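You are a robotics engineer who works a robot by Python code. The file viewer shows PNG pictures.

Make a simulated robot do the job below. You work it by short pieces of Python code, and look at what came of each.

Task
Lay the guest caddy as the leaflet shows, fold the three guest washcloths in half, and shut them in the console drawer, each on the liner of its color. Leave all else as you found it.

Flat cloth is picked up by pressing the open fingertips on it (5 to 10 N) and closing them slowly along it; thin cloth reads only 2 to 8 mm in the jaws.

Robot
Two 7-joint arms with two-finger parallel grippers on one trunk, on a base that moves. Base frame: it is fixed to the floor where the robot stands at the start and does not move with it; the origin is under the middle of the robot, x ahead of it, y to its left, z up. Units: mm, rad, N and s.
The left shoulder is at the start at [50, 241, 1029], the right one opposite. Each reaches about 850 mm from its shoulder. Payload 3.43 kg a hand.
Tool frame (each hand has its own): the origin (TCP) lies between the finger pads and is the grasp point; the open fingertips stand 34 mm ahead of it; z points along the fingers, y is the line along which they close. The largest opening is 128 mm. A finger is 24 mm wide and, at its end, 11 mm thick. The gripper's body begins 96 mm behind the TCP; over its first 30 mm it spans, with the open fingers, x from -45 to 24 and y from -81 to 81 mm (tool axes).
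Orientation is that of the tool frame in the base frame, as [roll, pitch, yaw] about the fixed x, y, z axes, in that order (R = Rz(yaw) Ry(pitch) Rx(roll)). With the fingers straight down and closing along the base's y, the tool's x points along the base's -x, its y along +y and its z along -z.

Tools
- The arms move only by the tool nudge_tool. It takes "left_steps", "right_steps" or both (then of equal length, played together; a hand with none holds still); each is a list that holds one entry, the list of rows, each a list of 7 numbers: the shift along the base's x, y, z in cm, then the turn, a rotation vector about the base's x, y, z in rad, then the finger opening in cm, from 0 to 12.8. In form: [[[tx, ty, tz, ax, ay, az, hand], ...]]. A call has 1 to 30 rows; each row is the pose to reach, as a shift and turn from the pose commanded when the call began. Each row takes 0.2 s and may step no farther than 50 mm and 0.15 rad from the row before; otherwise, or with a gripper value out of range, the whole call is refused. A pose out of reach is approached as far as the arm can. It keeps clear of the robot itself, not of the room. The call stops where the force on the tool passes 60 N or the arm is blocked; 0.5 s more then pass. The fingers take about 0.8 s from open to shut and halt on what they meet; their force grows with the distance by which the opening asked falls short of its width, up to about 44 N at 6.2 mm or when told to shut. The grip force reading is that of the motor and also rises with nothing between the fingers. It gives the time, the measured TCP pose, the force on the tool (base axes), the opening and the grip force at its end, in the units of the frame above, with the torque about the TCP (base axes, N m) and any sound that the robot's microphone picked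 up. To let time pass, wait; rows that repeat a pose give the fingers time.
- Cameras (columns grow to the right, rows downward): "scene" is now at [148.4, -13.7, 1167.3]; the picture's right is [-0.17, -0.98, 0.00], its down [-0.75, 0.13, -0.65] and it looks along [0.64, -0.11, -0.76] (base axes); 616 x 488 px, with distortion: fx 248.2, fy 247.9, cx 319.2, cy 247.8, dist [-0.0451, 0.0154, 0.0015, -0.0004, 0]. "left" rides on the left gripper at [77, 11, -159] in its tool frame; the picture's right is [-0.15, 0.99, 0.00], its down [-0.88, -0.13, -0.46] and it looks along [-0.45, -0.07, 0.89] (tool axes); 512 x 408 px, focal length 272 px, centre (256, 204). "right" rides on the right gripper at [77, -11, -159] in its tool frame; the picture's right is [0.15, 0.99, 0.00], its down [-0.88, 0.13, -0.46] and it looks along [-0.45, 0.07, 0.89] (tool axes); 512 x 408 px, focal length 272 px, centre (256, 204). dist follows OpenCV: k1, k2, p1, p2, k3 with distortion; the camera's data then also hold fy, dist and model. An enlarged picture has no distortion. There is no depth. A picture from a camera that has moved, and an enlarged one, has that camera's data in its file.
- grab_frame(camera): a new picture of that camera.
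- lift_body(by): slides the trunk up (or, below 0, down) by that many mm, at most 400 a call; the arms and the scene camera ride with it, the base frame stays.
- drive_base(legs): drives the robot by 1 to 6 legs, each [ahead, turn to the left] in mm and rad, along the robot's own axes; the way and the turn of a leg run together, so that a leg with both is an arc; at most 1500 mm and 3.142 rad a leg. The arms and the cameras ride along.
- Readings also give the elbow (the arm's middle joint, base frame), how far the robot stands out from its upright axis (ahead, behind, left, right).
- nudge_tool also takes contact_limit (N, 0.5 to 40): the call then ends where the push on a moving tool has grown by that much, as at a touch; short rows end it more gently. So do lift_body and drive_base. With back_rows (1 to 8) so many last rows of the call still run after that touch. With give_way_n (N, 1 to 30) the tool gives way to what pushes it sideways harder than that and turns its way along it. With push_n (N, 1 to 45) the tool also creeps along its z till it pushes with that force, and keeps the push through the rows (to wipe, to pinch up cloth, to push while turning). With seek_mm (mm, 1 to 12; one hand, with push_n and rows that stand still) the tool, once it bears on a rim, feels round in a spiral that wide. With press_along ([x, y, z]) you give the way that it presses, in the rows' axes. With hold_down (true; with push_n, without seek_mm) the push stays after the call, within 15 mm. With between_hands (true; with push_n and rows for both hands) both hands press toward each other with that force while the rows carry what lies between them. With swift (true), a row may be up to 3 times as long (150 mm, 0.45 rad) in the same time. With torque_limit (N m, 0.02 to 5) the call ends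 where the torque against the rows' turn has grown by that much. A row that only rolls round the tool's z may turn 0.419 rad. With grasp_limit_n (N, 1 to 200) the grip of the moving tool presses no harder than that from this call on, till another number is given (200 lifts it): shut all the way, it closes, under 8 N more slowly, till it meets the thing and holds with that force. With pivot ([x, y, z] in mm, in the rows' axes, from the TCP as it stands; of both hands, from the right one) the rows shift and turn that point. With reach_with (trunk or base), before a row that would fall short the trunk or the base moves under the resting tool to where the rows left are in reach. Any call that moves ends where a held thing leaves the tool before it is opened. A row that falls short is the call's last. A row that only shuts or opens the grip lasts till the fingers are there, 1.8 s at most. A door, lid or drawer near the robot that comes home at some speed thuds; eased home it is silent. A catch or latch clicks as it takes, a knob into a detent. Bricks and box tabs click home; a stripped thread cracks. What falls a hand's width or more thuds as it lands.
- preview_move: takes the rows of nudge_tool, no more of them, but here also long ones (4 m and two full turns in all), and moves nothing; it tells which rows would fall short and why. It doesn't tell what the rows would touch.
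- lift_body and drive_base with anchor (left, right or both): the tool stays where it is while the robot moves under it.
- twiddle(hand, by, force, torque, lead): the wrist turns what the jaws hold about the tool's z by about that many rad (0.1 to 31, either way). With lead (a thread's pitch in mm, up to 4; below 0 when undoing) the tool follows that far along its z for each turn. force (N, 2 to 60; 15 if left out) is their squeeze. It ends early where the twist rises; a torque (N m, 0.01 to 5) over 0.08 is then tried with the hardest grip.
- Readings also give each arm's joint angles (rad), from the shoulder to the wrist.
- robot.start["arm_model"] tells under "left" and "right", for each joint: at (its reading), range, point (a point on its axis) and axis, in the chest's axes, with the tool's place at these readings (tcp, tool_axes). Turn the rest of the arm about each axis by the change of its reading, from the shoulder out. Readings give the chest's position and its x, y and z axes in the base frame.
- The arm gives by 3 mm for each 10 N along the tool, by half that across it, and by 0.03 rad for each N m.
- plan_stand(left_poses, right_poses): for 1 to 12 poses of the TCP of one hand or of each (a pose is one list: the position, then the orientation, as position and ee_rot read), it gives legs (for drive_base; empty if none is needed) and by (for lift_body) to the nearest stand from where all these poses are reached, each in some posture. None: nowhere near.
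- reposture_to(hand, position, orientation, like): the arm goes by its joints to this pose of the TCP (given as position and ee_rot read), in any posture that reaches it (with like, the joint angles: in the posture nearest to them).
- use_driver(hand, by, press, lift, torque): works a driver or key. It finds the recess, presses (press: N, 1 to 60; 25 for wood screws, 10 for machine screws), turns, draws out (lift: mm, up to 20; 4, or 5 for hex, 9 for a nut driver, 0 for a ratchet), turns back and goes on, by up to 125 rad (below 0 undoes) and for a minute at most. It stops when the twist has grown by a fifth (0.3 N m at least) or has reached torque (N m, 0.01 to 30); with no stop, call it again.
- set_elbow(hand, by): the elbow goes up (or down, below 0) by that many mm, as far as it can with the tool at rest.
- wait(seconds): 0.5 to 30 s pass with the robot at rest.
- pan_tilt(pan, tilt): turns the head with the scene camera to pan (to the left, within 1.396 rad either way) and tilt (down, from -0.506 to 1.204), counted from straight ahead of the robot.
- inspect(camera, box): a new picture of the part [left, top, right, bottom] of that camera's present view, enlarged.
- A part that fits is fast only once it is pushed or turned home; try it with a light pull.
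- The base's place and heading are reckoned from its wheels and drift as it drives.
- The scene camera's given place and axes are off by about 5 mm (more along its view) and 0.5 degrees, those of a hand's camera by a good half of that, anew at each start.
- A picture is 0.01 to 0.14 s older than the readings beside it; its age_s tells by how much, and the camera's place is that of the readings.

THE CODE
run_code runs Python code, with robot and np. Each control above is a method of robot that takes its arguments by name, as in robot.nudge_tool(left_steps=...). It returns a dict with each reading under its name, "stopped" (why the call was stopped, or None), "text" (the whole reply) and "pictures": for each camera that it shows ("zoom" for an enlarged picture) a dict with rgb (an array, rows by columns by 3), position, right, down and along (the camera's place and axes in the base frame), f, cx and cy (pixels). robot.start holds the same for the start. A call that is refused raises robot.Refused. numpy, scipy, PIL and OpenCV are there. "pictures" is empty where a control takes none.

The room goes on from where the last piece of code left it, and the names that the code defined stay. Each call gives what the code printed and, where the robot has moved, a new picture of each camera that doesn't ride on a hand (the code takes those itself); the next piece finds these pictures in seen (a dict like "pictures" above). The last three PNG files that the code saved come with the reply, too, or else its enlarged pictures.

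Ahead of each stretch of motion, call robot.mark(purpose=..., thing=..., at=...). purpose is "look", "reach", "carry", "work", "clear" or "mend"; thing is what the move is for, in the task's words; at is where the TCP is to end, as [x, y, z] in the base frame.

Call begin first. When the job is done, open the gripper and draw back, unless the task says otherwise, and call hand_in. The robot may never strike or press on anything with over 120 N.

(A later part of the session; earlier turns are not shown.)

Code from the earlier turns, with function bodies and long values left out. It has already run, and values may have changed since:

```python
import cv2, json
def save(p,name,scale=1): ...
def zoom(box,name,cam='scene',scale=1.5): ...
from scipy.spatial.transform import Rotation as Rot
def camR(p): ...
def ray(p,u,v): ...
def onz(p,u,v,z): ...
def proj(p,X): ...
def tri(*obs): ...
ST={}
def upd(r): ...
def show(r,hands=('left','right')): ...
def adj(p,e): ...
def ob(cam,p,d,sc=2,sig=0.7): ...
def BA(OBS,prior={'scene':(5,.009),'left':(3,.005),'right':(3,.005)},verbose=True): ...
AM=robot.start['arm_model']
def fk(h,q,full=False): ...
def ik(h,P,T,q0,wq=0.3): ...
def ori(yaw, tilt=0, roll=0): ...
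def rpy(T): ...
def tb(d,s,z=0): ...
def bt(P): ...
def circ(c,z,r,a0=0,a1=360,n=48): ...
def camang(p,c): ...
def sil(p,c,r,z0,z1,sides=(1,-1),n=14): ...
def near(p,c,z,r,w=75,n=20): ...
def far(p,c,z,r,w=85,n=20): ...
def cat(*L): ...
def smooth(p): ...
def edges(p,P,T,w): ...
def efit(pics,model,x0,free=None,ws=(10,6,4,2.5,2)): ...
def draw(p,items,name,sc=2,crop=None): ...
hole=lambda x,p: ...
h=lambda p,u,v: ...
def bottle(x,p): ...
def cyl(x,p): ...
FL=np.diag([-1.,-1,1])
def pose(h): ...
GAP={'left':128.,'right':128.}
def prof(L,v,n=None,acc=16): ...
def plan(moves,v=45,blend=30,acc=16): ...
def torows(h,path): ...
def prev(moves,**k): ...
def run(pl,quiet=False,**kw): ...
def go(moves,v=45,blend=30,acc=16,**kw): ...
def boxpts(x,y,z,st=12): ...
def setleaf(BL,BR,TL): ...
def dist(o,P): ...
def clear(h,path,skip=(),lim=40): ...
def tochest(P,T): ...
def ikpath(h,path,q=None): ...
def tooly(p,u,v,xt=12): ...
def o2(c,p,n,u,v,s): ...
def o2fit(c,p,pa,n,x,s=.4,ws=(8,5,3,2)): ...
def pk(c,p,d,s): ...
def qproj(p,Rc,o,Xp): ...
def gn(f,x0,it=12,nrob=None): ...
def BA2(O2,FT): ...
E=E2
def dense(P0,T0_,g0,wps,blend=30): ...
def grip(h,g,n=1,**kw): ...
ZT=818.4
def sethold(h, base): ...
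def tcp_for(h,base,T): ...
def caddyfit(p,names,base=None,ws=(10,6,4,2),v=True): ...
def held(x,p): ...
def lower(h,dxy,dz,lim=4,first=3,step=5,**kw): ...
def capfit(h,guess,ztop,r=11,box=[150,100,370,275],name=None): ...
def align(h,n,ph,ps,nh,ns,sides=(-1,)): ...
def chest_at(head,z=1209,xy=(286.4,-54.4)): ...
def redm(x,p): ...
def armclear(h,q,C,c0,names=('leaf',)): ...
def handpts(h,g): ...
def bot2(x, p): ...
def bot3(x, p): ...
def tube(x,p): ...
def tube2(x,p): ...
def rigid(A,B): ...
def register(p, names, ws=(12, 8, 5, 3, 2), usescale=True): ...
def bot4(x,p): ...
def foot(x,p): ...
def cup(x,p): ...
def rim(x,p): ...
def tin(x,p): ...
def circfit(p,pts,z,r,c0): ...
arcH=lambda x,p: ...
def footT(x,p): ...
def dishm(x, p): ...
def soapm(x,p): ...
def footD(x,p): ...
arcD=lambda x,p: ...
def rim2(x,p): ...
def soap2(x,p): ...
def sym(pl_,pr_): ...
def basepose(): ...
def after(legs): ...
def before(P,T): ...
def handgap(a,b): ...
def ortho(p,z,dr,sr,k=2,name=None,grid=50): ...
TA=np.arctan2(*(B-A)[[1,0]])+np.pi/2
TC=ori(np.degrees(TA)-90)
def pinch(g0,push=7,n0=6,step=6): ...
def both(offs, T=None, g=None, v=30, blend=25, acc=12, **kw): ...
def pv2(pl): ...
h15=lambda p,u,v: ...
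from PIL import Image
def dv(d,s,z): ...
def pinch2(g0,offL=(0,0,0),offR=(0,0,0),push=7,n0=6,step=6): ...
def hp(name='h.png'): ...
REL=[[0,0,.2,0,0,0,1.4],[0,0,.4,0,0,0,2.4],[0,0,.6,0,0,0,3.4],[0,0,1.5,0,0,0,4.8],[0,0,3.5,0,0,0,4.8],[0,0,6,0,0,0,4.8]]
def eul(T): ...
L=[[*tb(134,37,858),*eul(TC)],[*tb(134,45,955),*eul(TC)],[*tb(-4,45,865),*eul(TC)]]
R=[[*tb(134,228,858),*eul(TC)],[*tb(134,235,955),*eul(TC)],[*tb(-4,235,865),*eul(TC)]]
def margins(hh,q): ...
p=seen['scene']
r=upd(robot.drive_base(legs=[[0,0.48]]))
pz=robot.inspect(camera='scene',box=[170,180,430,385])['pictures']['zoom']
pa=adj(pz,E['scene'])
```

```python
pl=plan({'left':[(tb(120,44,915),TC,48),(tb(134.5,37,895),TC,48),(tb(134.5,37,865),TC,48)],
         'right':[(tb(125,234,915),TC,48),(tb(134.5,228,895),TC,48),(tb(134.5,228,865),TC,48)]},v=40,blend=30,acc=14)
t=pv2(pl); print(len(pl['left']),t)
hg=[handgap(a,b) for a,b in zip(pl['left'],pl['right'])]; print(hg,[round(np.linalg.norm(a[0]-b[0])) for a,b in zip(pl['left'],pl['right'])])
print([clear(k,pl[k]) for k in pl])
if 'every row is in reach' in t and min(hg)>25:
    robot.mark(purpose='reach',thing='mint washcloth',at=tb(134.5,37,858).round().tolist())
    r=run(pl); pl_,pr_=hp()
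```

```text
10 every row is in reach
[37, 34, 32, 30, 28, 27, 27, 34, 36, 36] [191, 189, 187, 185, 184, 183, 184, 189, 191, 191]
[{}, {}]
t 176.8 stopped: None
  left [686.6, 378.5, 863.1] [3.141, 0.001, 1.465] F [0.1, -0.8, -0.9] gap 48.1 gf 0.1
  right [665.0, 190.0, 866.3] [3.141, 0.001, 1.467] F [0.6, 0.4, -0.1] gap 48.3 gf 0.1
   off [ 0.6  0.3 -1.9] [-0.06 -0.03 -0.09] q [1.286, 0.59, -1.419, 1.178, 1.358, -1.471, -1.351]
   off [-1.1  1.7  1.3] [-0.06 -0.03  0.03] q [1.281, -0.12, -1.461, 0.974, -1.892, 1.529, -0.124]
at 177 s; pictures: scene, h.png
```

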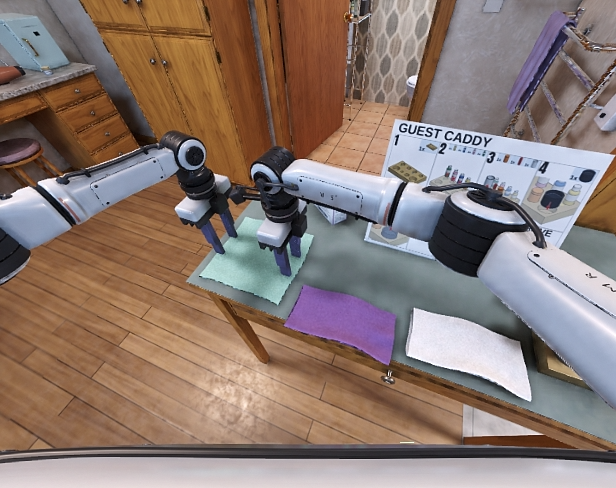

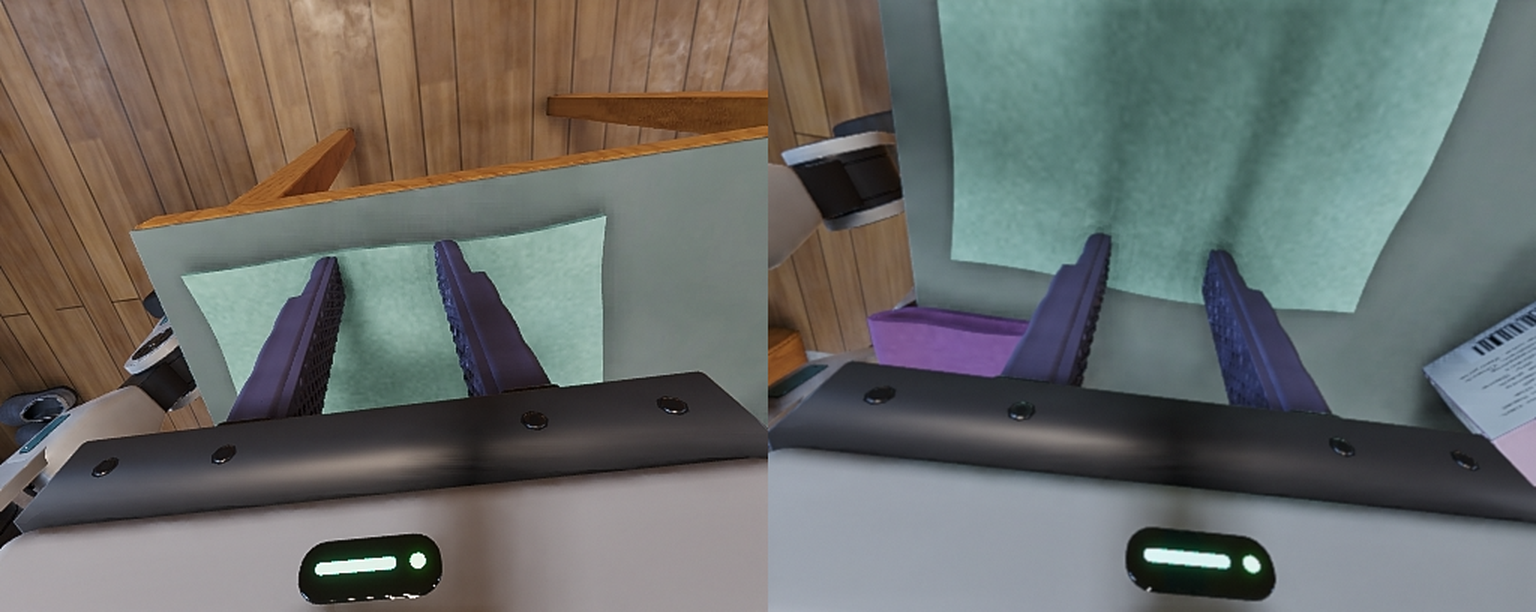

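```python
def hw(nm,p,pts,z):
    pa=adj(p,E[nm]); return [onz(pa,((u-768 if u>768 else u)+.5)/1.5-.5,(v+.5)/1.5-.5,z) for u,v in pts]
for nm,p,pts in(('left',pl_,[(181,276),(606,216),(385,247),(131,232)]),('right',pr_,[(951,260),(1354,312),(1150,297)])):
    W=hw(nm,p,pts,ZT+3)
    print(nm,[bt(w) for w in W],'mid',bt((W[0]+W[1])/2),'tcp',bt(pose(nm)[0]))
```

```text
left [array([23.3, 28.3]), array([245.9,  29.5]), array([134. ,  28.8]), array([7.3, 1.3])] mid [134.6  28.9] tcp [135.   36.7]
right [array([ 27.4, 244.8]), array([249.6, 243.6]), array([134.5, 251. ])] mid [138.5 244.2] tcp [133.2 226.4]
at 177 s; pictures: none, as the robot has not moved
```

```python
robot.mark(purpose='work',thing='mint washcloth',at=tb(135,42,857).round().tolist())
r=pinch2(48,offL=(0,5,0),offR=(3,5,0))
print([bt(pose(k)[0]) for k in('left','right')])
pl_,pr_=hp()
```

```text
t 185.7 stopped: None
  left [686.0, 374.3, 856.9] [3.135, 0.005, 1.468] F [0.7, 0.3, 7.3] gap 4.3 gf 43.9
  right [667.8, 184.6, 856.9] [3.138, -0.01, 1.471] F [-0.3, 0.7, 5.9] gap 6.1 gf 9.0
[]
[array([134.9,  40.9]), array([136.5, 231.5])]
at 186 s; pictures: scene, h.png
```

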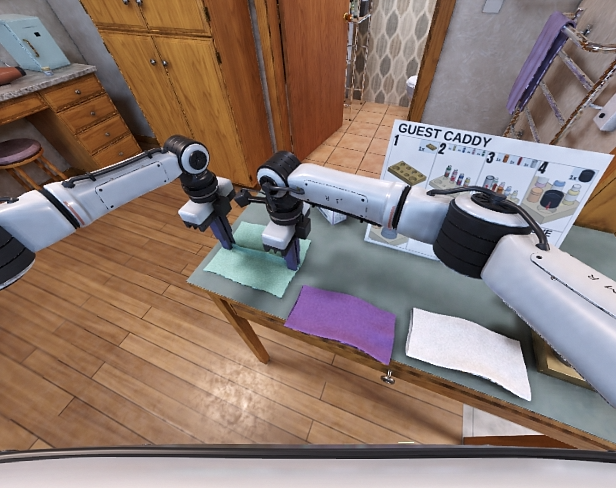

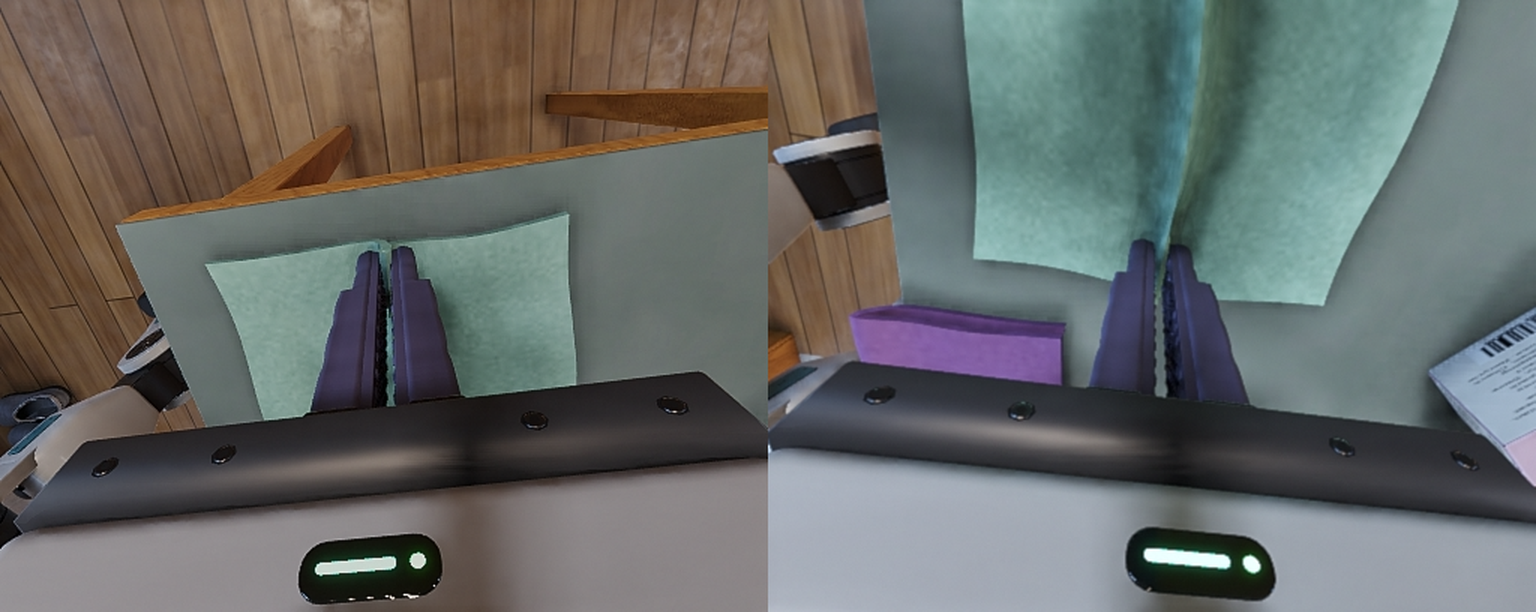

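```python
pl=plan({'left':[(tb(134,42,954),TC,0)],'right':[(tb(134,232.5,954),TC,0)]},v=20,acc=10)
robot.mark(purpose='work',thing='mint washcloth',at=tb(134,42,954).round().tolist())
r=run(pl)
pl_,pr_=hp()
```

```text
t 187.5 stopped: None
  left [685.4, 373.4, 949.4] [-3.139, -0.002, 1.464] F [-0.7, -0.9, 0.9] gap 4.3 gf 44.2
  right [663.8, 183.7, 950.7] [-3.135, 0.011, 1.462] F [-0.3, 1.1, -0.3] gap 5.8 gf 7.5
   off [ 0.4  0.1 -4.6] [ 0.13  0.14 -0.14] q [1.403, 0.609, -1.347, 1.26, 1.4, -1.653, -1.302]
   off [-1.4 -0.2 -3.3] [-0.59  0.44 -0.26] q [1.417, -0.086, -1.386, 1.066, -1.796, 1.677, -0.08]
at 188 s; pictures: scene, h.png
```

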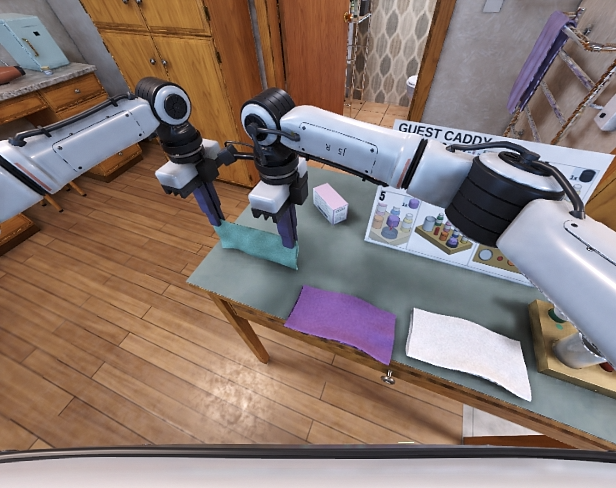

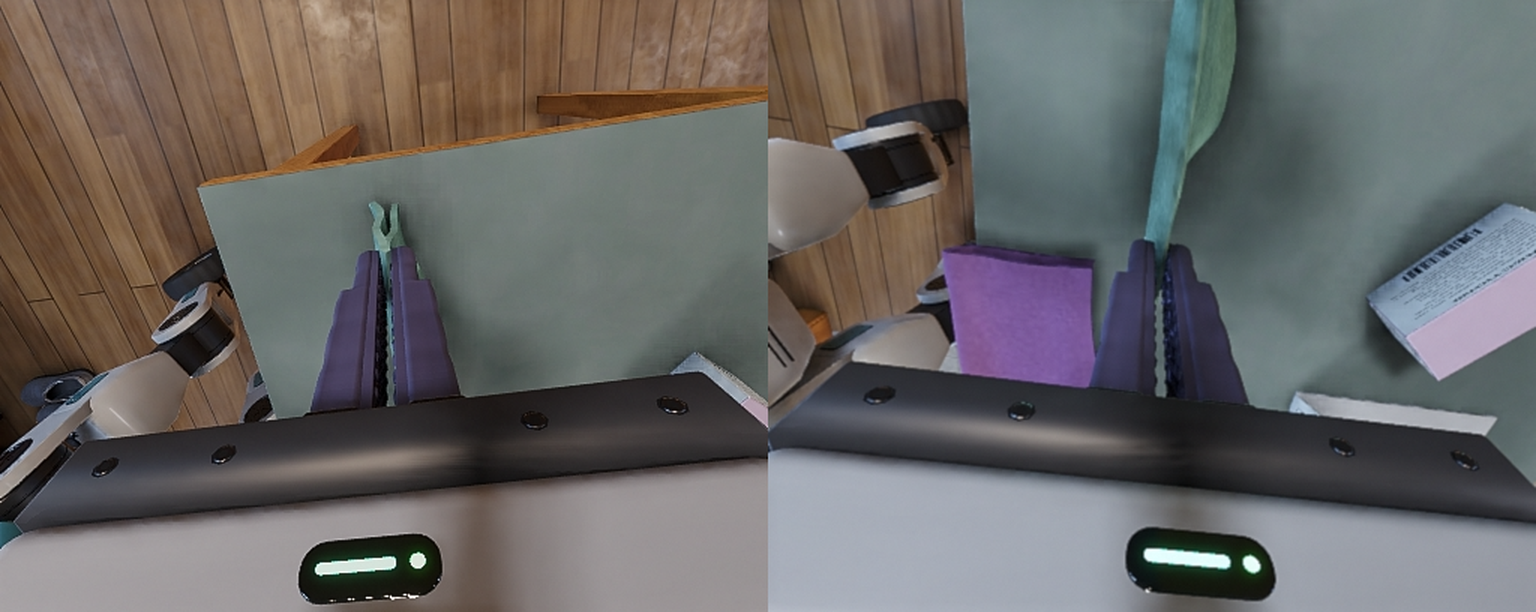

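```python
robot.mark(purpose='work',thing='mint washcloth',at=tb(-3,42,865).round().tolist())
pl=both([(-40,0,-17),(-112,0,-78),(-138,0,-84.5)],v=20,acc=10)
t=pv2(pl); print(t)
if 'every row' in t:
    r=run(pl)
    pl_,pr_=hp()
    print([bt(pose(k)[0]) for k in('left','right')])
```

```text
every row is in reach
t 191.0 stopped: None
  left [548.9, 386.7, 867.5] [3.134, -0.003, 1.465] F [2.2, -1.4, 2.4] gap 4.5 gf 44.1
  right [527.7, 197.8, 866.3] [-3.135, 0.01, 1.461] F [0.7, 0.7, 1.5] gap 5.7 gf 7.0
   off [ 0.7 -1.1  2.6] [-0.   -0.59  0.06] q [1.168, 1.018, -1.395, 1.838, 1.316, -1.459, -1.115]
   off [ 1.1 -0.3  0.1] [ 0.06 -0.01 -0.06] q [1.213, -0.122, -1.525, 1.407, -1.929, 1.606, 0.311]
[array([-2.8, 42.9]), array([ -4.2, 233. ])]
at 191 s; pictures: scene, h.png
```

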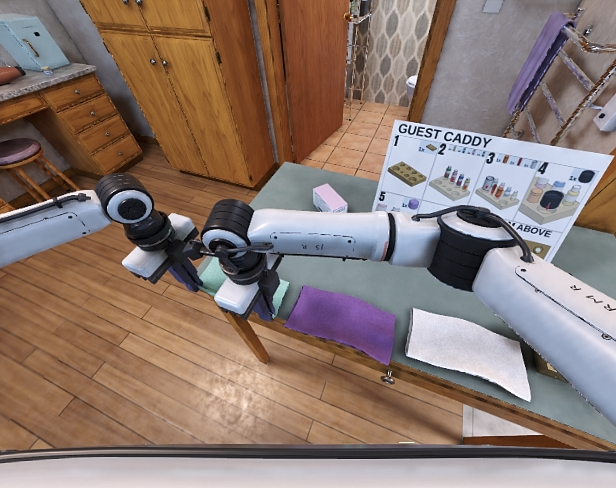

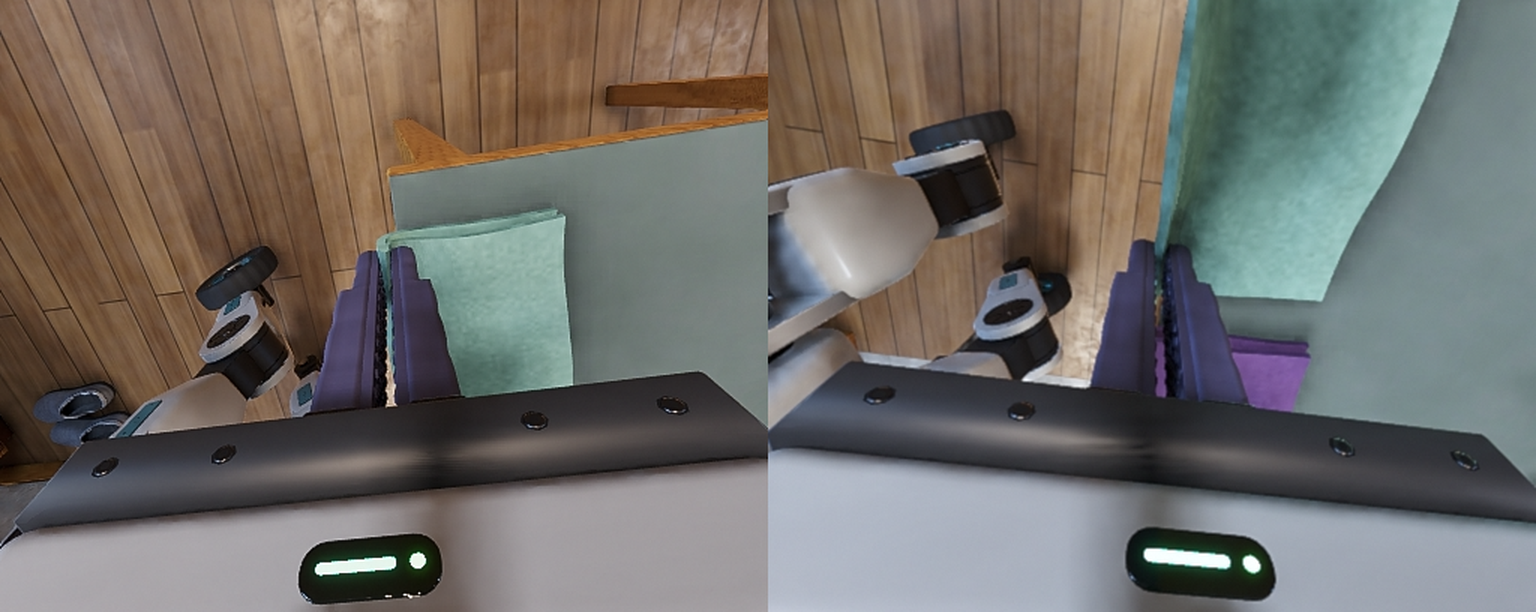

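```python
robot.mark(purpose='clear',thing='mint washcloth',at=tb(-3,43,925).round().tolist())
r=upd(robot.nudge_tool(left_steps=[REL],right_steps=[REL])); GAP['left']=GAP['right']=48; show(r)
pl_,pr_=hp()
pk=zoom([350,340,430,400],'z.png')
```

```text
t 192.7 stopped: None
  left [546.6, 389.7, 926.1] [-3.139, -0.005, 1.467] F [0.0, -0.4, -0.1] gap 47.5 gf 0.1
  right [526.9, 198.2, 925.4] [-3.137, 0.008, 1.461] F [-0.6, 0.6, 0.1] gap 47.9 gf 0.0
at 193 s; pictures: scene, h.png, z.png
```

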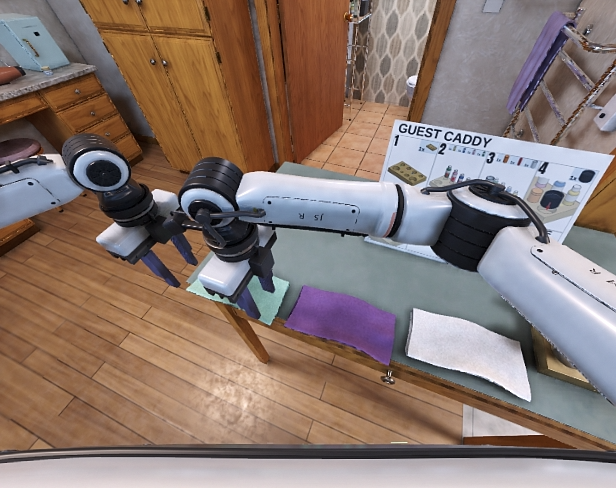

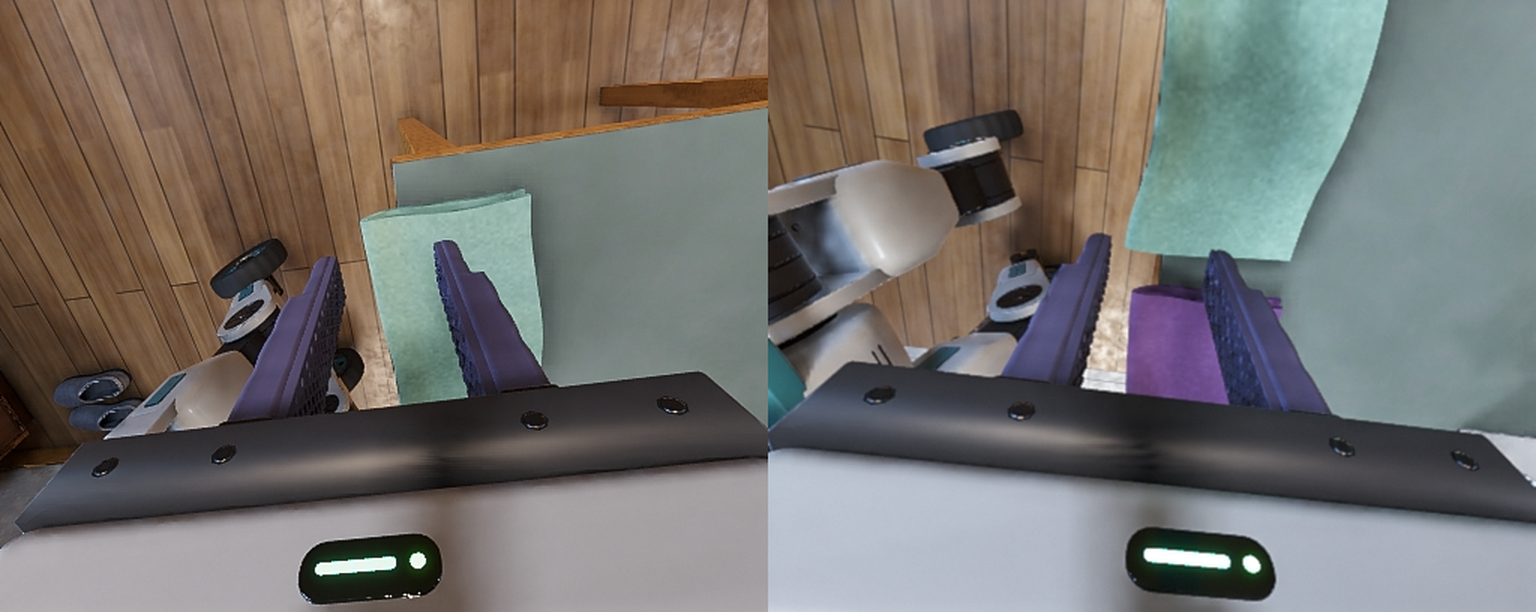

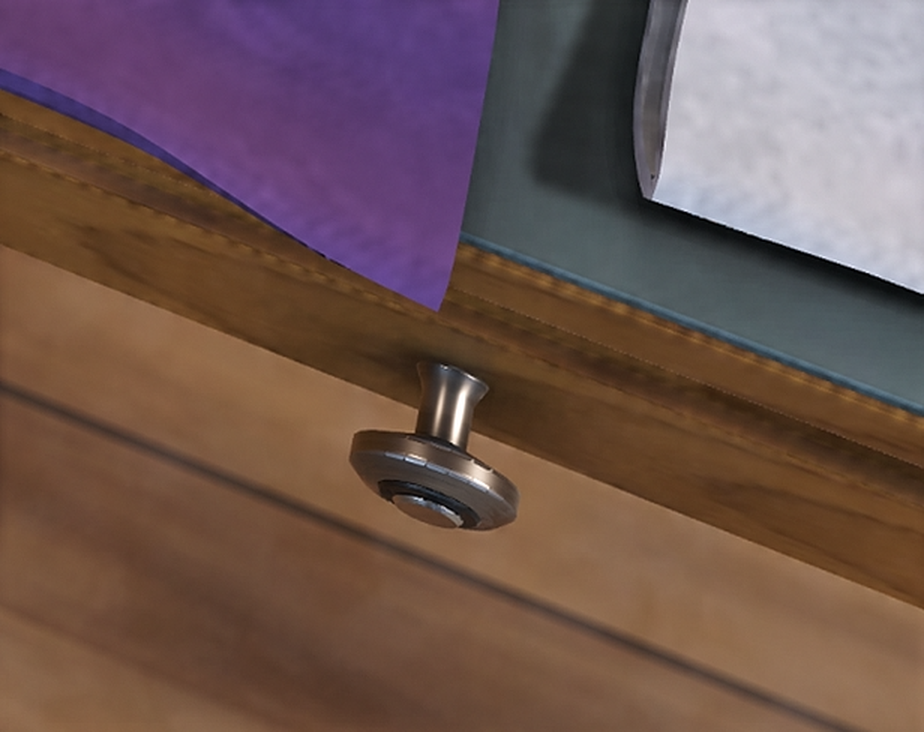

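```python
Rb,Pb=basepose()
def knobT(Rh,tilt,phi):
    # Rh: rotation of the pull frame (x into the drawer); hand from above, camera on the far side, rolled by phi about the knob's axis toward the right
    return Rh@Rot.from_euler('x',phi,degrees=True).as_matrix()@ori(0,tilt)@FL
for tilt,phi in((20,0),(20,25),(25,40),(30,55),(20,55)):
    T=knobT(Rb,tilt,phi)
    K=lambda X:Rb@np.array([X,-45,732.])+Pb-20*T[:,2]
    pl=plan({'right':[(K(500)-60*T[:,2],T,48),(K(500),T,48)]},v=45)
    rows=pl['right']+[(K(X),T,48) for X in(460,420,380,340,310,280,260,240,220,200)]
    print(tilt,phi,'z',(Rb.T@T[:,2]).round(2),'n',len(pl['right']),pv2({'right':rows}))
```

```text
20 0 z [ 0.34  0.   -0.94] n 13 right hand would fall short: row 21, 22, 23 (row 21: the arm would meet the robot's body; short by 22.0 mm and 0.0 rad; no clear posture reaches the last pose from here; it does with the base -100.0 mm ahead and 0.0 to the left; it does with the tool turned by [-0.436, 0.279, -0.122] rad about the base axes; with reach_with the robot looks for a place from which the rows are in reach)
20 25 z [ 0.34  0.4  -0.85] n 14 right hand would fall short: row 19, 20, 21, 22, 23, 24 (row 19: joint 5 at its end (1 is at the shoulder); short by 6.0 mm and 0.0 rad; no clear posture reaches the last pose from here; it does with the base -100.0 mm ahead and 0.0 to the left; it does with the tool turned by [-0.052, 0.227, 0.105] rad about the base axes; with reach_with the robot looks for a place from which the rows are in reach)
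25 40 z [ 0.42  0.58 -0.69] n 15 right hand would fall short: row 23, 24, 25 (row 23: the arm would meet the robot's body; short by 4.0 mm and 0.0 rad; no clear posture reaches the last pose from here; it does with the base -100.0 mm ahead and 0.0 to the left; it does with the tool turned by [-0.052, 0.192, 0.175] rad about the base axes; with reach_with the robot looks for a place from which the rows are in reach)
30 55 z [ 0.5   0.71 -0.5 ] n 16 right hand would fall short: row 25, 26 (row 25: the arm would meet the robot's body; short by 18.0 mm and 0.0 rad; no clear posture reaches the last pose from here; it does with the base -100.0 mm ahead and 0.0 to the left; it does with the tool turned by [-0.035, 0.14, 0.209] rad about the base axes; with reach_with the robot looks for a place from which the rows are in reach)
20 55 z [ 0.34  0.77 -0.54] n 16 right hand would fall short: row 26 (row 26: the arm would meet the robot's body; short by 4.0 mm and 0.0 rad; no clear posture reaches the last pose from here; it does with the base -100.0 mm ahead and 0.0 to the left; it does with the tool turned by [-0.209, 0.105, 0.122] rad about the base axes; with reach_with the robot looks for a place from which the rows are in reach)
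at 193 s; pictures: scene
```

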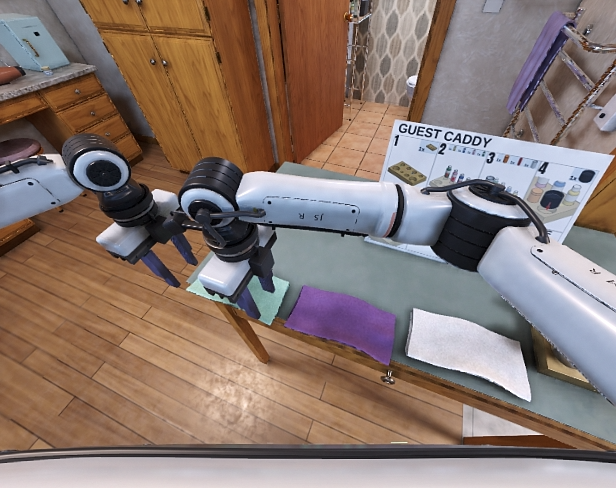

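```python
print(np.round(AM['left']['point']),np.round(AM['left']['tcp']))
ax_s=np.array([-np.sin(TA),np.cos(TA),0])
def TR(roll): return Rot.from_rotvec(-np.radians(roll)*ax_s).as_matrix()@TC
def tip(d,s,z,T): return tb(d,s,z)-34*T[:,2]
tasks={'mint':[(tip(0,43,824,TR(45)),tip(0,233,824,TR(45)),TR(45))],
 'purple':[(tip(0,288,824,TR(45)),tip(0,478,824,TR(45)),TR(45))],
 'white':[(tip(15,540,822,TR(12)),tip(15,730,822,TR(12)),TR(12))]}
for nm,sc in(('L',245),('M',520),('R',795)):
    tasks[nm]=[(tb(-45,sc-95,830),tb(-45,sc+95,830),TC),(tb(-180,sc-95,738),tb(-180,sc+95,738),TC)]
def feas(bd,bs,cz):
    xy=tb(bd,bs,0)[:2]
    for nm,ps in tasks.items():
        ok=[]
        for hd in range(-45,46,5):
            f=chest_at(hd+np.degrees(TA),cz,xy); m=9
            for hh,i in(('left',0),('right',1)):
                q=np.array(ST[hh+'_joint angles'])
                for p in ps:
                    q,e=ik(hh,*f(p[i],p[2]),q,wq=1.); m=min(m,-1 if e>1 else min(margins(hh,q).min(),q[3]-.4))
            if m>.12: ok.append((hd,round(float(m),2)))
        print(' ',nm,ok)
for a in((-530,490,1205),(-530,490,1100)):
    print(a); feas(*a)
print([bt(w) for w in hw('left',pl_,[(90,400),(10,430),(30,465)],0)])
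```

```text
[[ 50. 177.   0.]
 [ 50. 241.   0.]
 [132. 284.   8.]
 [332. 366.  33.]
 [387. 297.  76.]
 [465. 129. 163.]
 [465. 129. 108.]] [465. 129. -73.]
(-530, 490, 1205)
  mint [(20, 0.15), (25, 0.27), (30, 0.39), (35, 0.39), (40, 0.38), (45, 0.33)]
  purple [(-20, 0.17), (-15, 0.23), (-10, 0.22), (-5, 0.21), (0, 0.19), (5, 0.2), (10, 0.18), (15, 0.15), (20, 0.15), (25, 0.14)]
  white [(-30, 0.29), (-25, 0.45), (-20, 0.49), (-15, 0.5), (-10, 0.53), (-5, 0.51), (0, 0.37), (5, 0.24)]
  L [(5, 0.13), (10, 0.28), (15, 0.43), (20, 0.53), (25, 0.49), (30, 0.28)]
  M [(-25, 0.2), (-20, 0.35), (-15, 0.49), (-10, 0.51), (-5, 0.5), (0, 0.5), (5, 0.51), (10, 0.46), (15, 0.33), (20, 0.18)]
  R [(-25, 0.36), (-20, 0.34), (-15, 0.17)]
(-530, 490, 1100)
  mint [(20, 0.21), (25, 0.33), (30, 0.32), (35, 0.27), (40, 0.22), (45, 0.17)]
  purple [(-10, 0.13), (-5, 0.2), (0, 0.28), (5, 0.36), (10, 0.35), (15, 0.32), (20, 0.28), (25, 0.23), (30, 0.18)]
  white [(-35, 0.16), (-30, 0.31), (-25, 0.31), (-20, 0.33), (-15, 0.35), (-10, 0.37), (-5, 0.39), (0, 0.4), (5, 0.26)]
  L [(5, 0.17), (10, 0.32), (15, 0.35), (20, 0.34), (25, 0.33), (30, 0.32), (35, 0.21)]
  M [(-25, 0.17), (-20, 0.24), (-15, 0.31), (-10, 0.34), (-5, 0.34), (0, 0.34), (5, 0.34), (10, 0.29), (15, 0.22), (20, 0.15)]
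  R [(-30, 0.29), (-25, 0.36), (-20, 0.37), (-15, 0.23)]
[array([-1122. ,   712.4]), array([-1467.5,   797.8]), array([-1490.5,   969.6])]
at 193 s; pictures: none, as the robot has not moved
```

```python
Rn,Pn=after([[-222,-0.445]]); print(bt(Pn))
robot.mark(purpose='reach',thing='console drawer knob',at=tb(-28,518,750).round().tolist())
r=upd(robot.drive_base(legs=[[-222,-0.445]])); show(r); print(ST['robot x, y, heading'],ST['stands out'],ST['chest position'],bt(basepose()[1]))
print([bt(pose(k)[0]) for k in('left','right')])
pl_,pr_=hp()
```

```text
[-530.3  499.2]
t 195.0 stopped: None
  left [464.0, 195.3, 925.4] [-3.138, -0.002, 1.027] F [0.0, 0.3, 0.1] gap 47.5 gf 0.2
  right [364.9, 32.2, 926.2] [-3.139, 0.008, 1.023] F [0.5, -0.5, 0.7] gap 47.9 gf 0.1
[-20.3, -12.8, -0.185] [507.0, 280.0, 564.0, 298.0] [-19.5, -13.0, 1206.3] [-527.3  499.5]
[array([-67.3, 242.1]), array([-148.8,  414.6])]
at 195 s; pictures: scene, h.png
```

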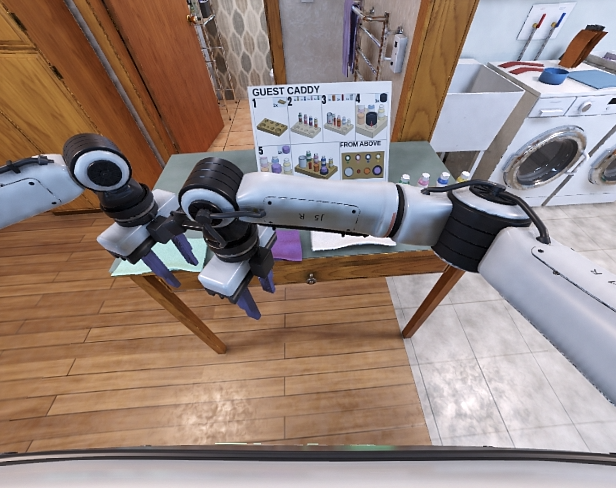

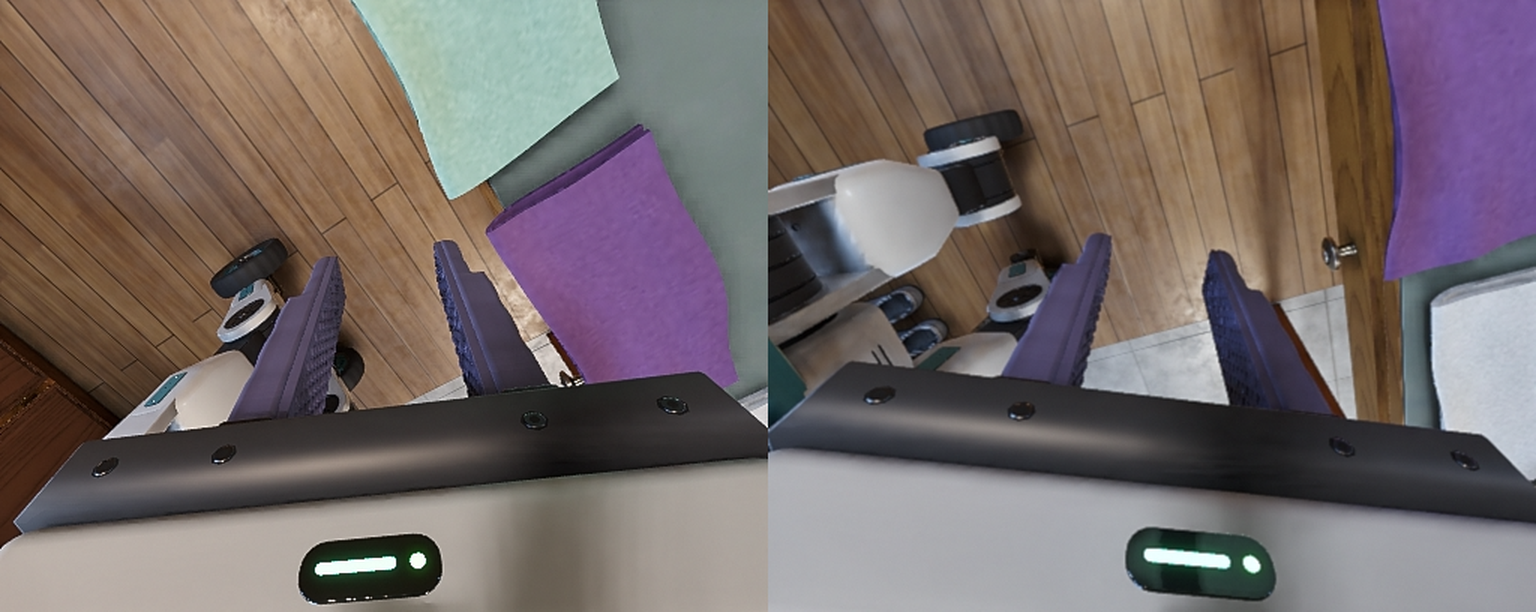

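```python
print([bt(w) for w in hw('left',pl_,[(0,332),(107,418)],0)])
a=robot.inspect(camera='scene',box=[285,258,337,299])['pictures']['zoom']; b=robot.inspect(camera='right',box=[345,143,410,195])['pictures']['zoom']
print(a['rgb'].shape,b['rgb'].shape)
A=Image.fromarray(a['rgb']); B=Image.fromarray(b['rgb']); W=Image.new('RGB',(A.width+B.width,488)); W.paste(A,(0,0)); W.paste(B,(A.width,0)); W.save('k.png')
pz=robot.inspect(camera='scene',box=[100,170,470,300])['pictures']['zoom']
im=ortho(adj(pz,E['scene']),ZT,(-60,200),(-30,800),k=1.6,name='o.png')
```

```text
[array([-1384.1,    45.3]), array([-1387.7,   459.6])]
(488, 616, 3) (408, 512, 3)
at 195 s; pictures: k.png, o.png
```

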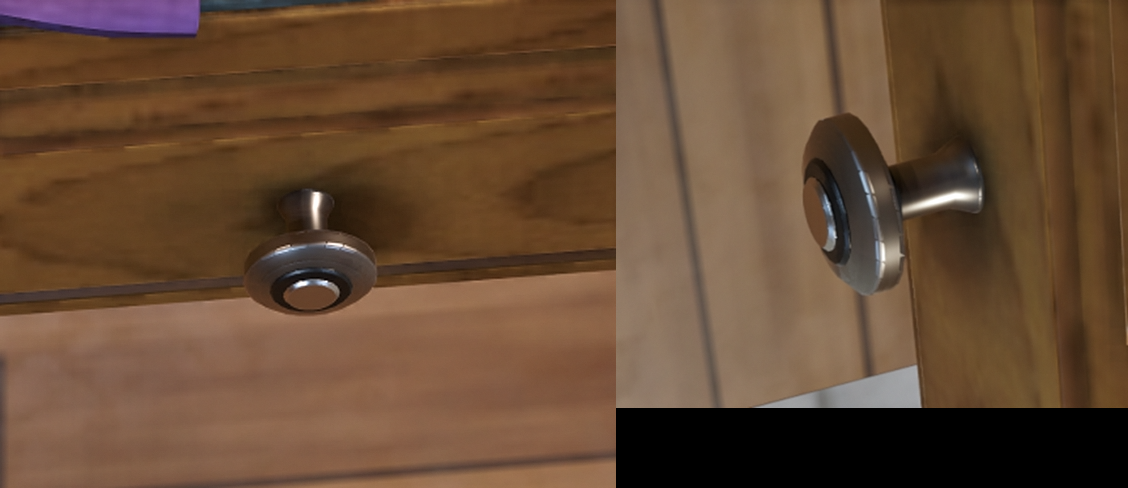

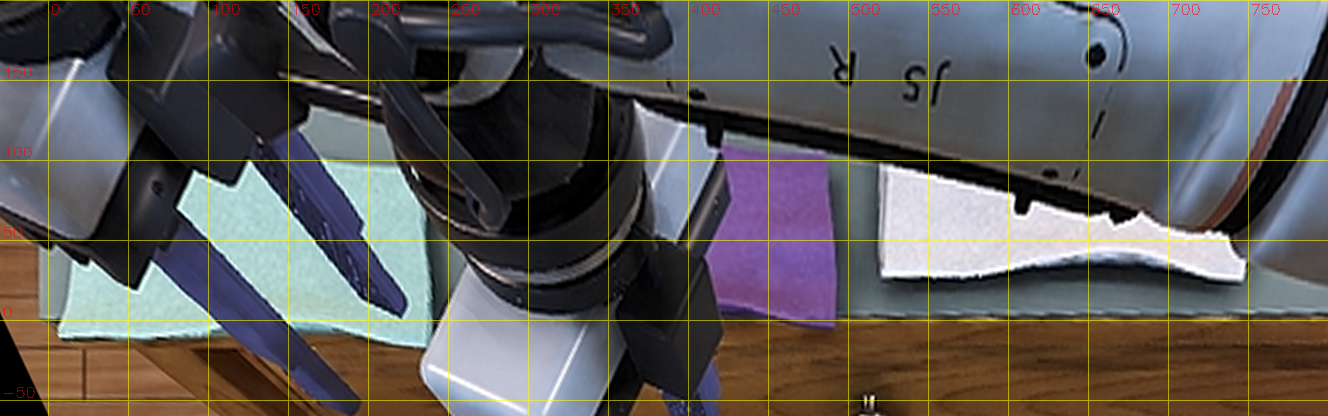

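```python
aa=adj(a,E['scene']); bb=adj(b,E['right'])
for nm,u1,u2 in(('face',(311,294),(819-616,214)),('rim',(311,272),(857-616,204)),('foot',(305,203),(968-616,179))):
    X,e=tri((aa,*u1),(bb,*u2)); print(nm,bt(X),X[2],e)
X,_=tri((aa,311,272),(bb,857-616,204))
print('dia',(378-244)/aa['f']*np.linalg.norm(X-aa['position']))
# drawer front's top and bottom on the plane d=dF
def ond(p,u,v,d0):
    o,d=ray(p,u,v); n=np.array([np.cos(TA),np.sin(TA),0]); t=(tb(d0,0,0)-o)@n/(d@n); X=o+t*d; return np.r_[bt(X),X[2]].round(1)
for v in(22,68,95,132,272,282,294): print(v,ond(aa,310,v,12),ond(aa,310,v,3))
```

```text
face [-19.3 513.1] 730.4 [1.0, 1.0]
rim [-12.6 513.6] 729.6 [1.1, 1.1]
foot [  5.1 513.1] 732.3 [1.1, 1.1]
dia 32.40210602648187
22 [ 12.  516.6 796.1] [  3.  516.5 808.7]
68 [ 12.  516.  777.8] [  3.  515.9 790.8]
95 [ 12.  515.6 766.8] [  3.  515.5 780. ]
132 [ 12.  515.  751.1] [  3.  515.  764.7]
272 [ 12.  512.8 686.4] [  3.  512.8 701.5]
282 [ 12.  512.6 681.4] [  3.  512.6 696.6]
294 [ 12.  512.4 675.3] [  3.  512.4 690.7]
at 195 s; pictures: none, as the robot has not moved
```

```python
RT=Rot.from_euler('z',TA).as_matrix()
TK=knobT(RT,20,0)
KN=tb(-12.6,513.6,730)
PG=KN+dv(-4,0,0)-18*TK[:,2]
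pl=plan({'right':[(PG-110*TK[:,2]+dv(-10,-5,0),TK,58),(PG-45*TK[:,2],TK,58)]},v=45)
full=pl['right']+[(PG,TK,58)]+[(PG+dv(-x,0,0),TK,58) for x in(40,80,120,160,200,220,240,250,260,270,280)]
print(len(pl['right']),pv2({'right':full}))
Lp=(*pose('left'),48)
print([handgap(Lp,b_) for b_ in full])
for P,T,g in pl['right']: print(bt(P),round(P[2]),bt(P+34*T[:,2]))
```

```text
12 right hand would fall short: row 22, 23, 24 (row 22: the arm would meet the robot's body; short by 9.0 mm and 0.0 rad; no clear posture reaches the last pose from here; it does with the base -100.0 mm ahead and 0.0 to the left; it does with the tool turned by [-0.157, 0.209, -0.07] rad about the base axes; with reach_with the robot looks for a place from which the rows are in reach)
[37, 43, 52, 62, 74, 88, 107, 128, 149, 152, 156, 161, 164, 173, 178, 191, 207, 224, 232, 240, 245, 249, 253, 258]
[-145.6  418.5] 923 [-145.3  418.4]
[-139.1  426.3] 917 [-137.9  425.7]
[-129.9  437.3] 908 [-127.3  436.2]
[-120.7  448.3] 899 [-116.7  446.8]
[-111.6  459.3] 890 [-106.1  457.6]
[-102.4  470.2] 881 [-95.5 468.6]
[-93.2 481.2] 872 [-84.9 479.8]
[-84.1 492.2] 864 [-74.3 491.2]
[-74.8 503.1] 854 [-63.7 502.7]
[-59.9 510.1] 830 [-48.2 510.1]
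[-45.4 512.5] 803 [-33.8 512.5]
[-38.1 513.6] 789 [-26.5 513.6]
at 195 s; pictures: scene
```

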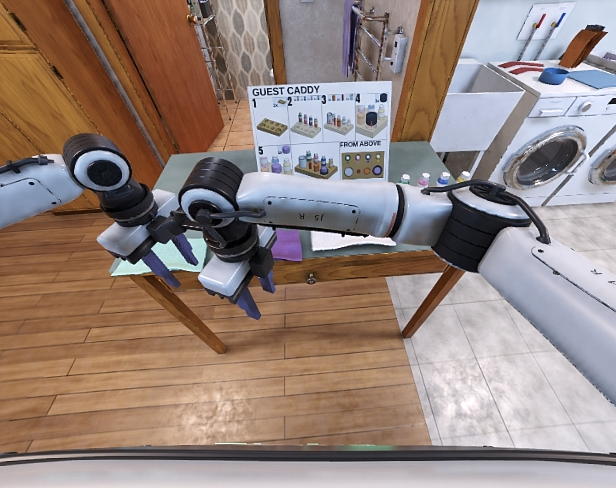

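```python
robot.mark(purpose='reach',thing='console drawer knob',at=PG.round().tolist())
r=run(pl)
pr_=robot.grab_frame(camera='right')['pictures']['right']; save(pr_,'r.png',2)
b2=robot.inspect(camera='right',box=[190,90,320,195])['pictures']['zoom']
bb2=adj(b2,E['right'])
im=b2['rgb'].copy()
for P in(KN,tb(-19.3,513.1,730.4),tb(5.1,513.1,732.3)):
    u,v=proj(bb2,P); cv2.circle(im,(int(u),int(v)),4,(255,0,0),1); print(u,v)
Image.fromarray(im).resize((1024,816),Image.LANCZOS).save('k.png')
```

```text
t 197.8 stopped: None
  right [464.7, -77.6, 788.6] [-3.141, -0.345, -0.106] F [0.7, 0.9, 1.0] gap 58.0 gf 0.1
   off [ 0.   0.2 -0.6] [ 0.06  0.23 -0.09] q [1.038, 0.145, -1.529, 1.45, -2.423, 1.368, 1.29]
Traceback (most recent call last):
  File "code115", line 9, in <module>
    u,v=proj(bb2,P); cv2.circle(im,(int(u),int(v)),4,(255,0,0),1); print(u,v)
    ^^^
ValueError: not enough values to unpack (expected 2, got 1)
at 198 s; pictures: scene, r.png
```

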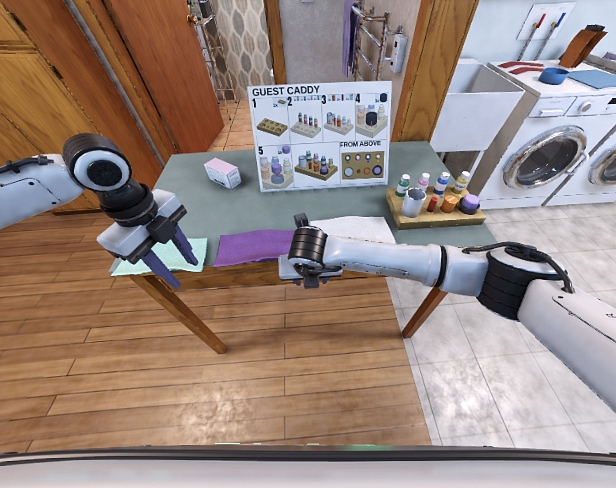

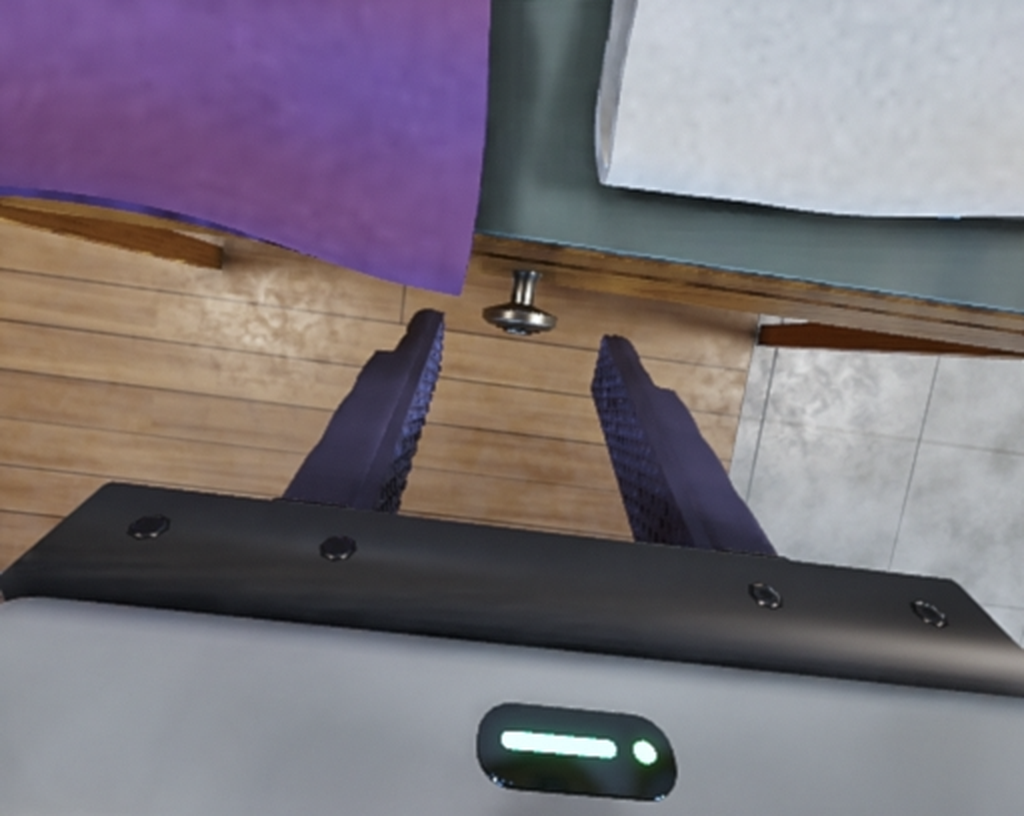

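```python
pa=adj(pr_,E['right'])
X,e=tri((aa,311,272),(bb,857-616,204),(pa,(519.5+.5)/2-.5,(316+.5)/2-.5)); print(bt(X),X[2],e)
print(bt(onz(pa,259.5,157.7,730)), 'foot',bt(onz(pa,263.5,135,730)))
for uv in((480,234),(750,274),(1020,310)): print('edge',bt(h(pa,*uv) if False else onz(pa,uv[0]/2,uv[1]/2,ZT)))
```

```text
[-10.4 514.5] 726.1 [1.8, 1.3, 1.2]
[ -9.3 514.5] foot [  9.9 515.3]
edge [  6.4 496.8]
edge [  6.5 569.7]
edge [  7.8 647.3]
at 198 s; pictures: none, as the robot has not moved
```

```python
KN=tb(-10.2,514.5,728)
PG=KN+dv(-3,0,0)-18*TK[:,2]
r=go({'right':[(PG,TK,46)]},v=20,acc=10)
r=grip('right',0,grasp_limit_n=200)
pr_=robot.grab_frame(camera='right')['pictures']['right']; save(pr_,'r.png',2)
print(ST['right_ft_force'],bt(pose('right')[0]))
```

```text
t 199.0 stopped: None
  right [482.8, -81.5, 745.5] [3.14, -0.351, -0.104] F [0.4, 0.0, -0.1] gap 46.1 gf 0.0
   off [-0.5 -0.9  0.6] [-0.1  -0.1  -0.01] q [0.991, 0.094, -1.555, 1.265, -2.456, 1.239, 1.234]
t 199.9 stopped: None
  right [482.3, -79.2, 744.5] [-3.138, -0.35, -0.101] F [1.6, 3.0, 0.9] gap 31.6 gf 44.5
[1.6, 3.0, 0.9] [-20.5 513.2]
at 200 s; pictures: scene, r.png
```

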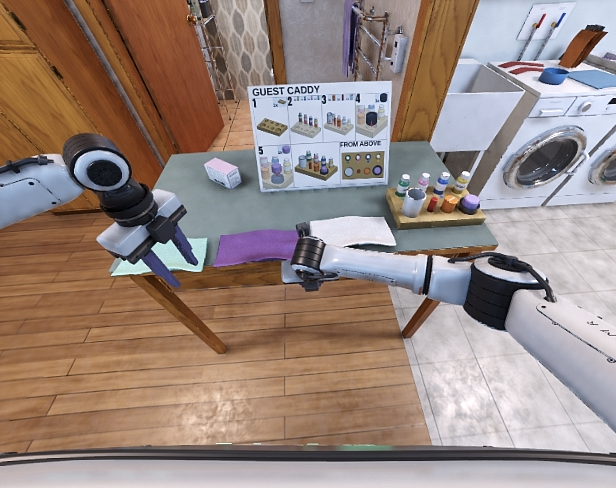

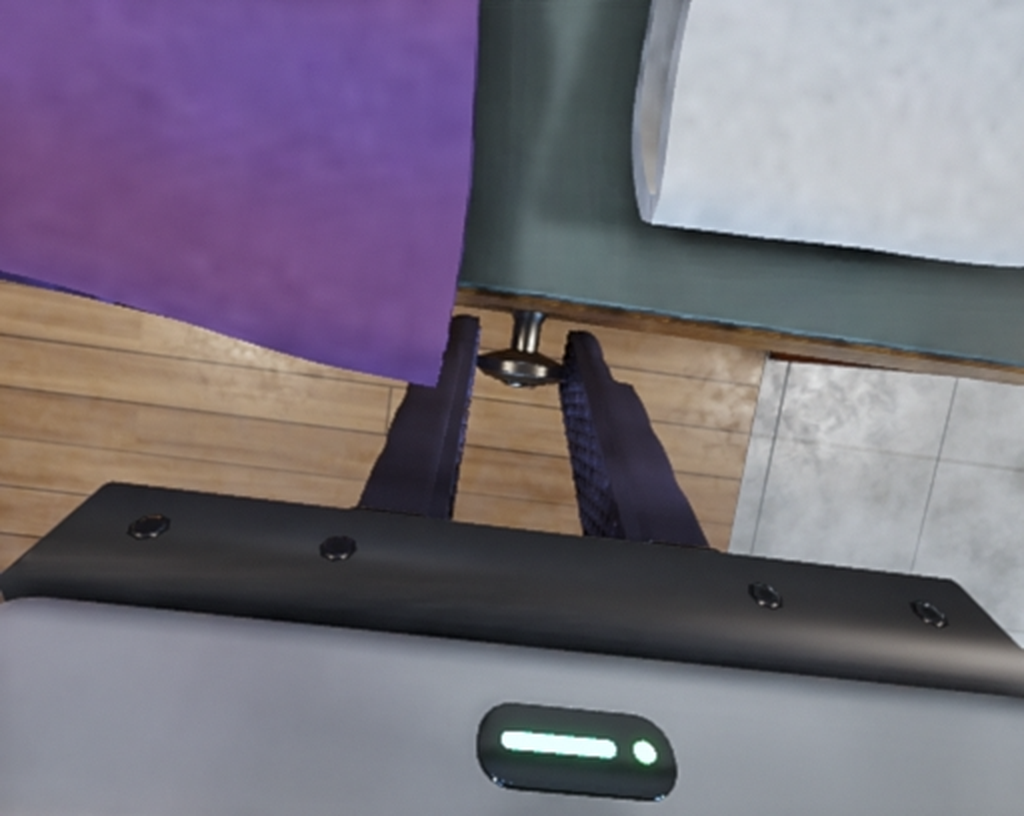

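```python
P0=pose('right')[0]
robot.mark(purpose='work',thing='console drawer',at=(P0+dv(-245,0,0)).round().tolist())
def slide(xs,**kw):
    rows=[[*(dv(x,0,0)/10).round(4).tolist(),0,0,0,GAP['right']/10] for x in xs]
    r=upd(robot.nudge_tool(right_steps=[rows],**kw)); show(r,['right']); print([l for l in r['text'].split('\n') if l.split(':')[0] not in r or 'sound' in l]); print('moved',np.r_[bt(pose('right')[0])-bt(P0),pose('right')[0][2]-P0[2]]); return r
r=slide([-3,-7,-11,-15],contact_limit=25)
if not r['stopped'] and np.linalg.norm(r['right_ft_force'])<20:
    r=slide([-x for x in(5,14,27,43,61,80,99,118,137,156,175,192,206,217,225,230)],give_way_n=10)
pr_=robot.grab_frame(camera='right')['pictures']['right']; save(pr_,'r.png',2)
```

```text
t 201.1 stopped: None
  right [469.4, -78.1, 745.0] [-3.138, -0.352, -0.101] F [2.1, 3.0, 0.0] gap 31.6 gf 44.0
[]
moved [-12.9   0.2   0.5]
t 204.7 stopped: None
  right [243.0, -54.8, 745.1] [-3.136, -0.359, -0.105] F [8.9, 4.4, 0.4] gap 31.6 gf 43.3
[]
moved [-240.5    0.6    0.6]
at 205 s; pictures: scene, r.png
```

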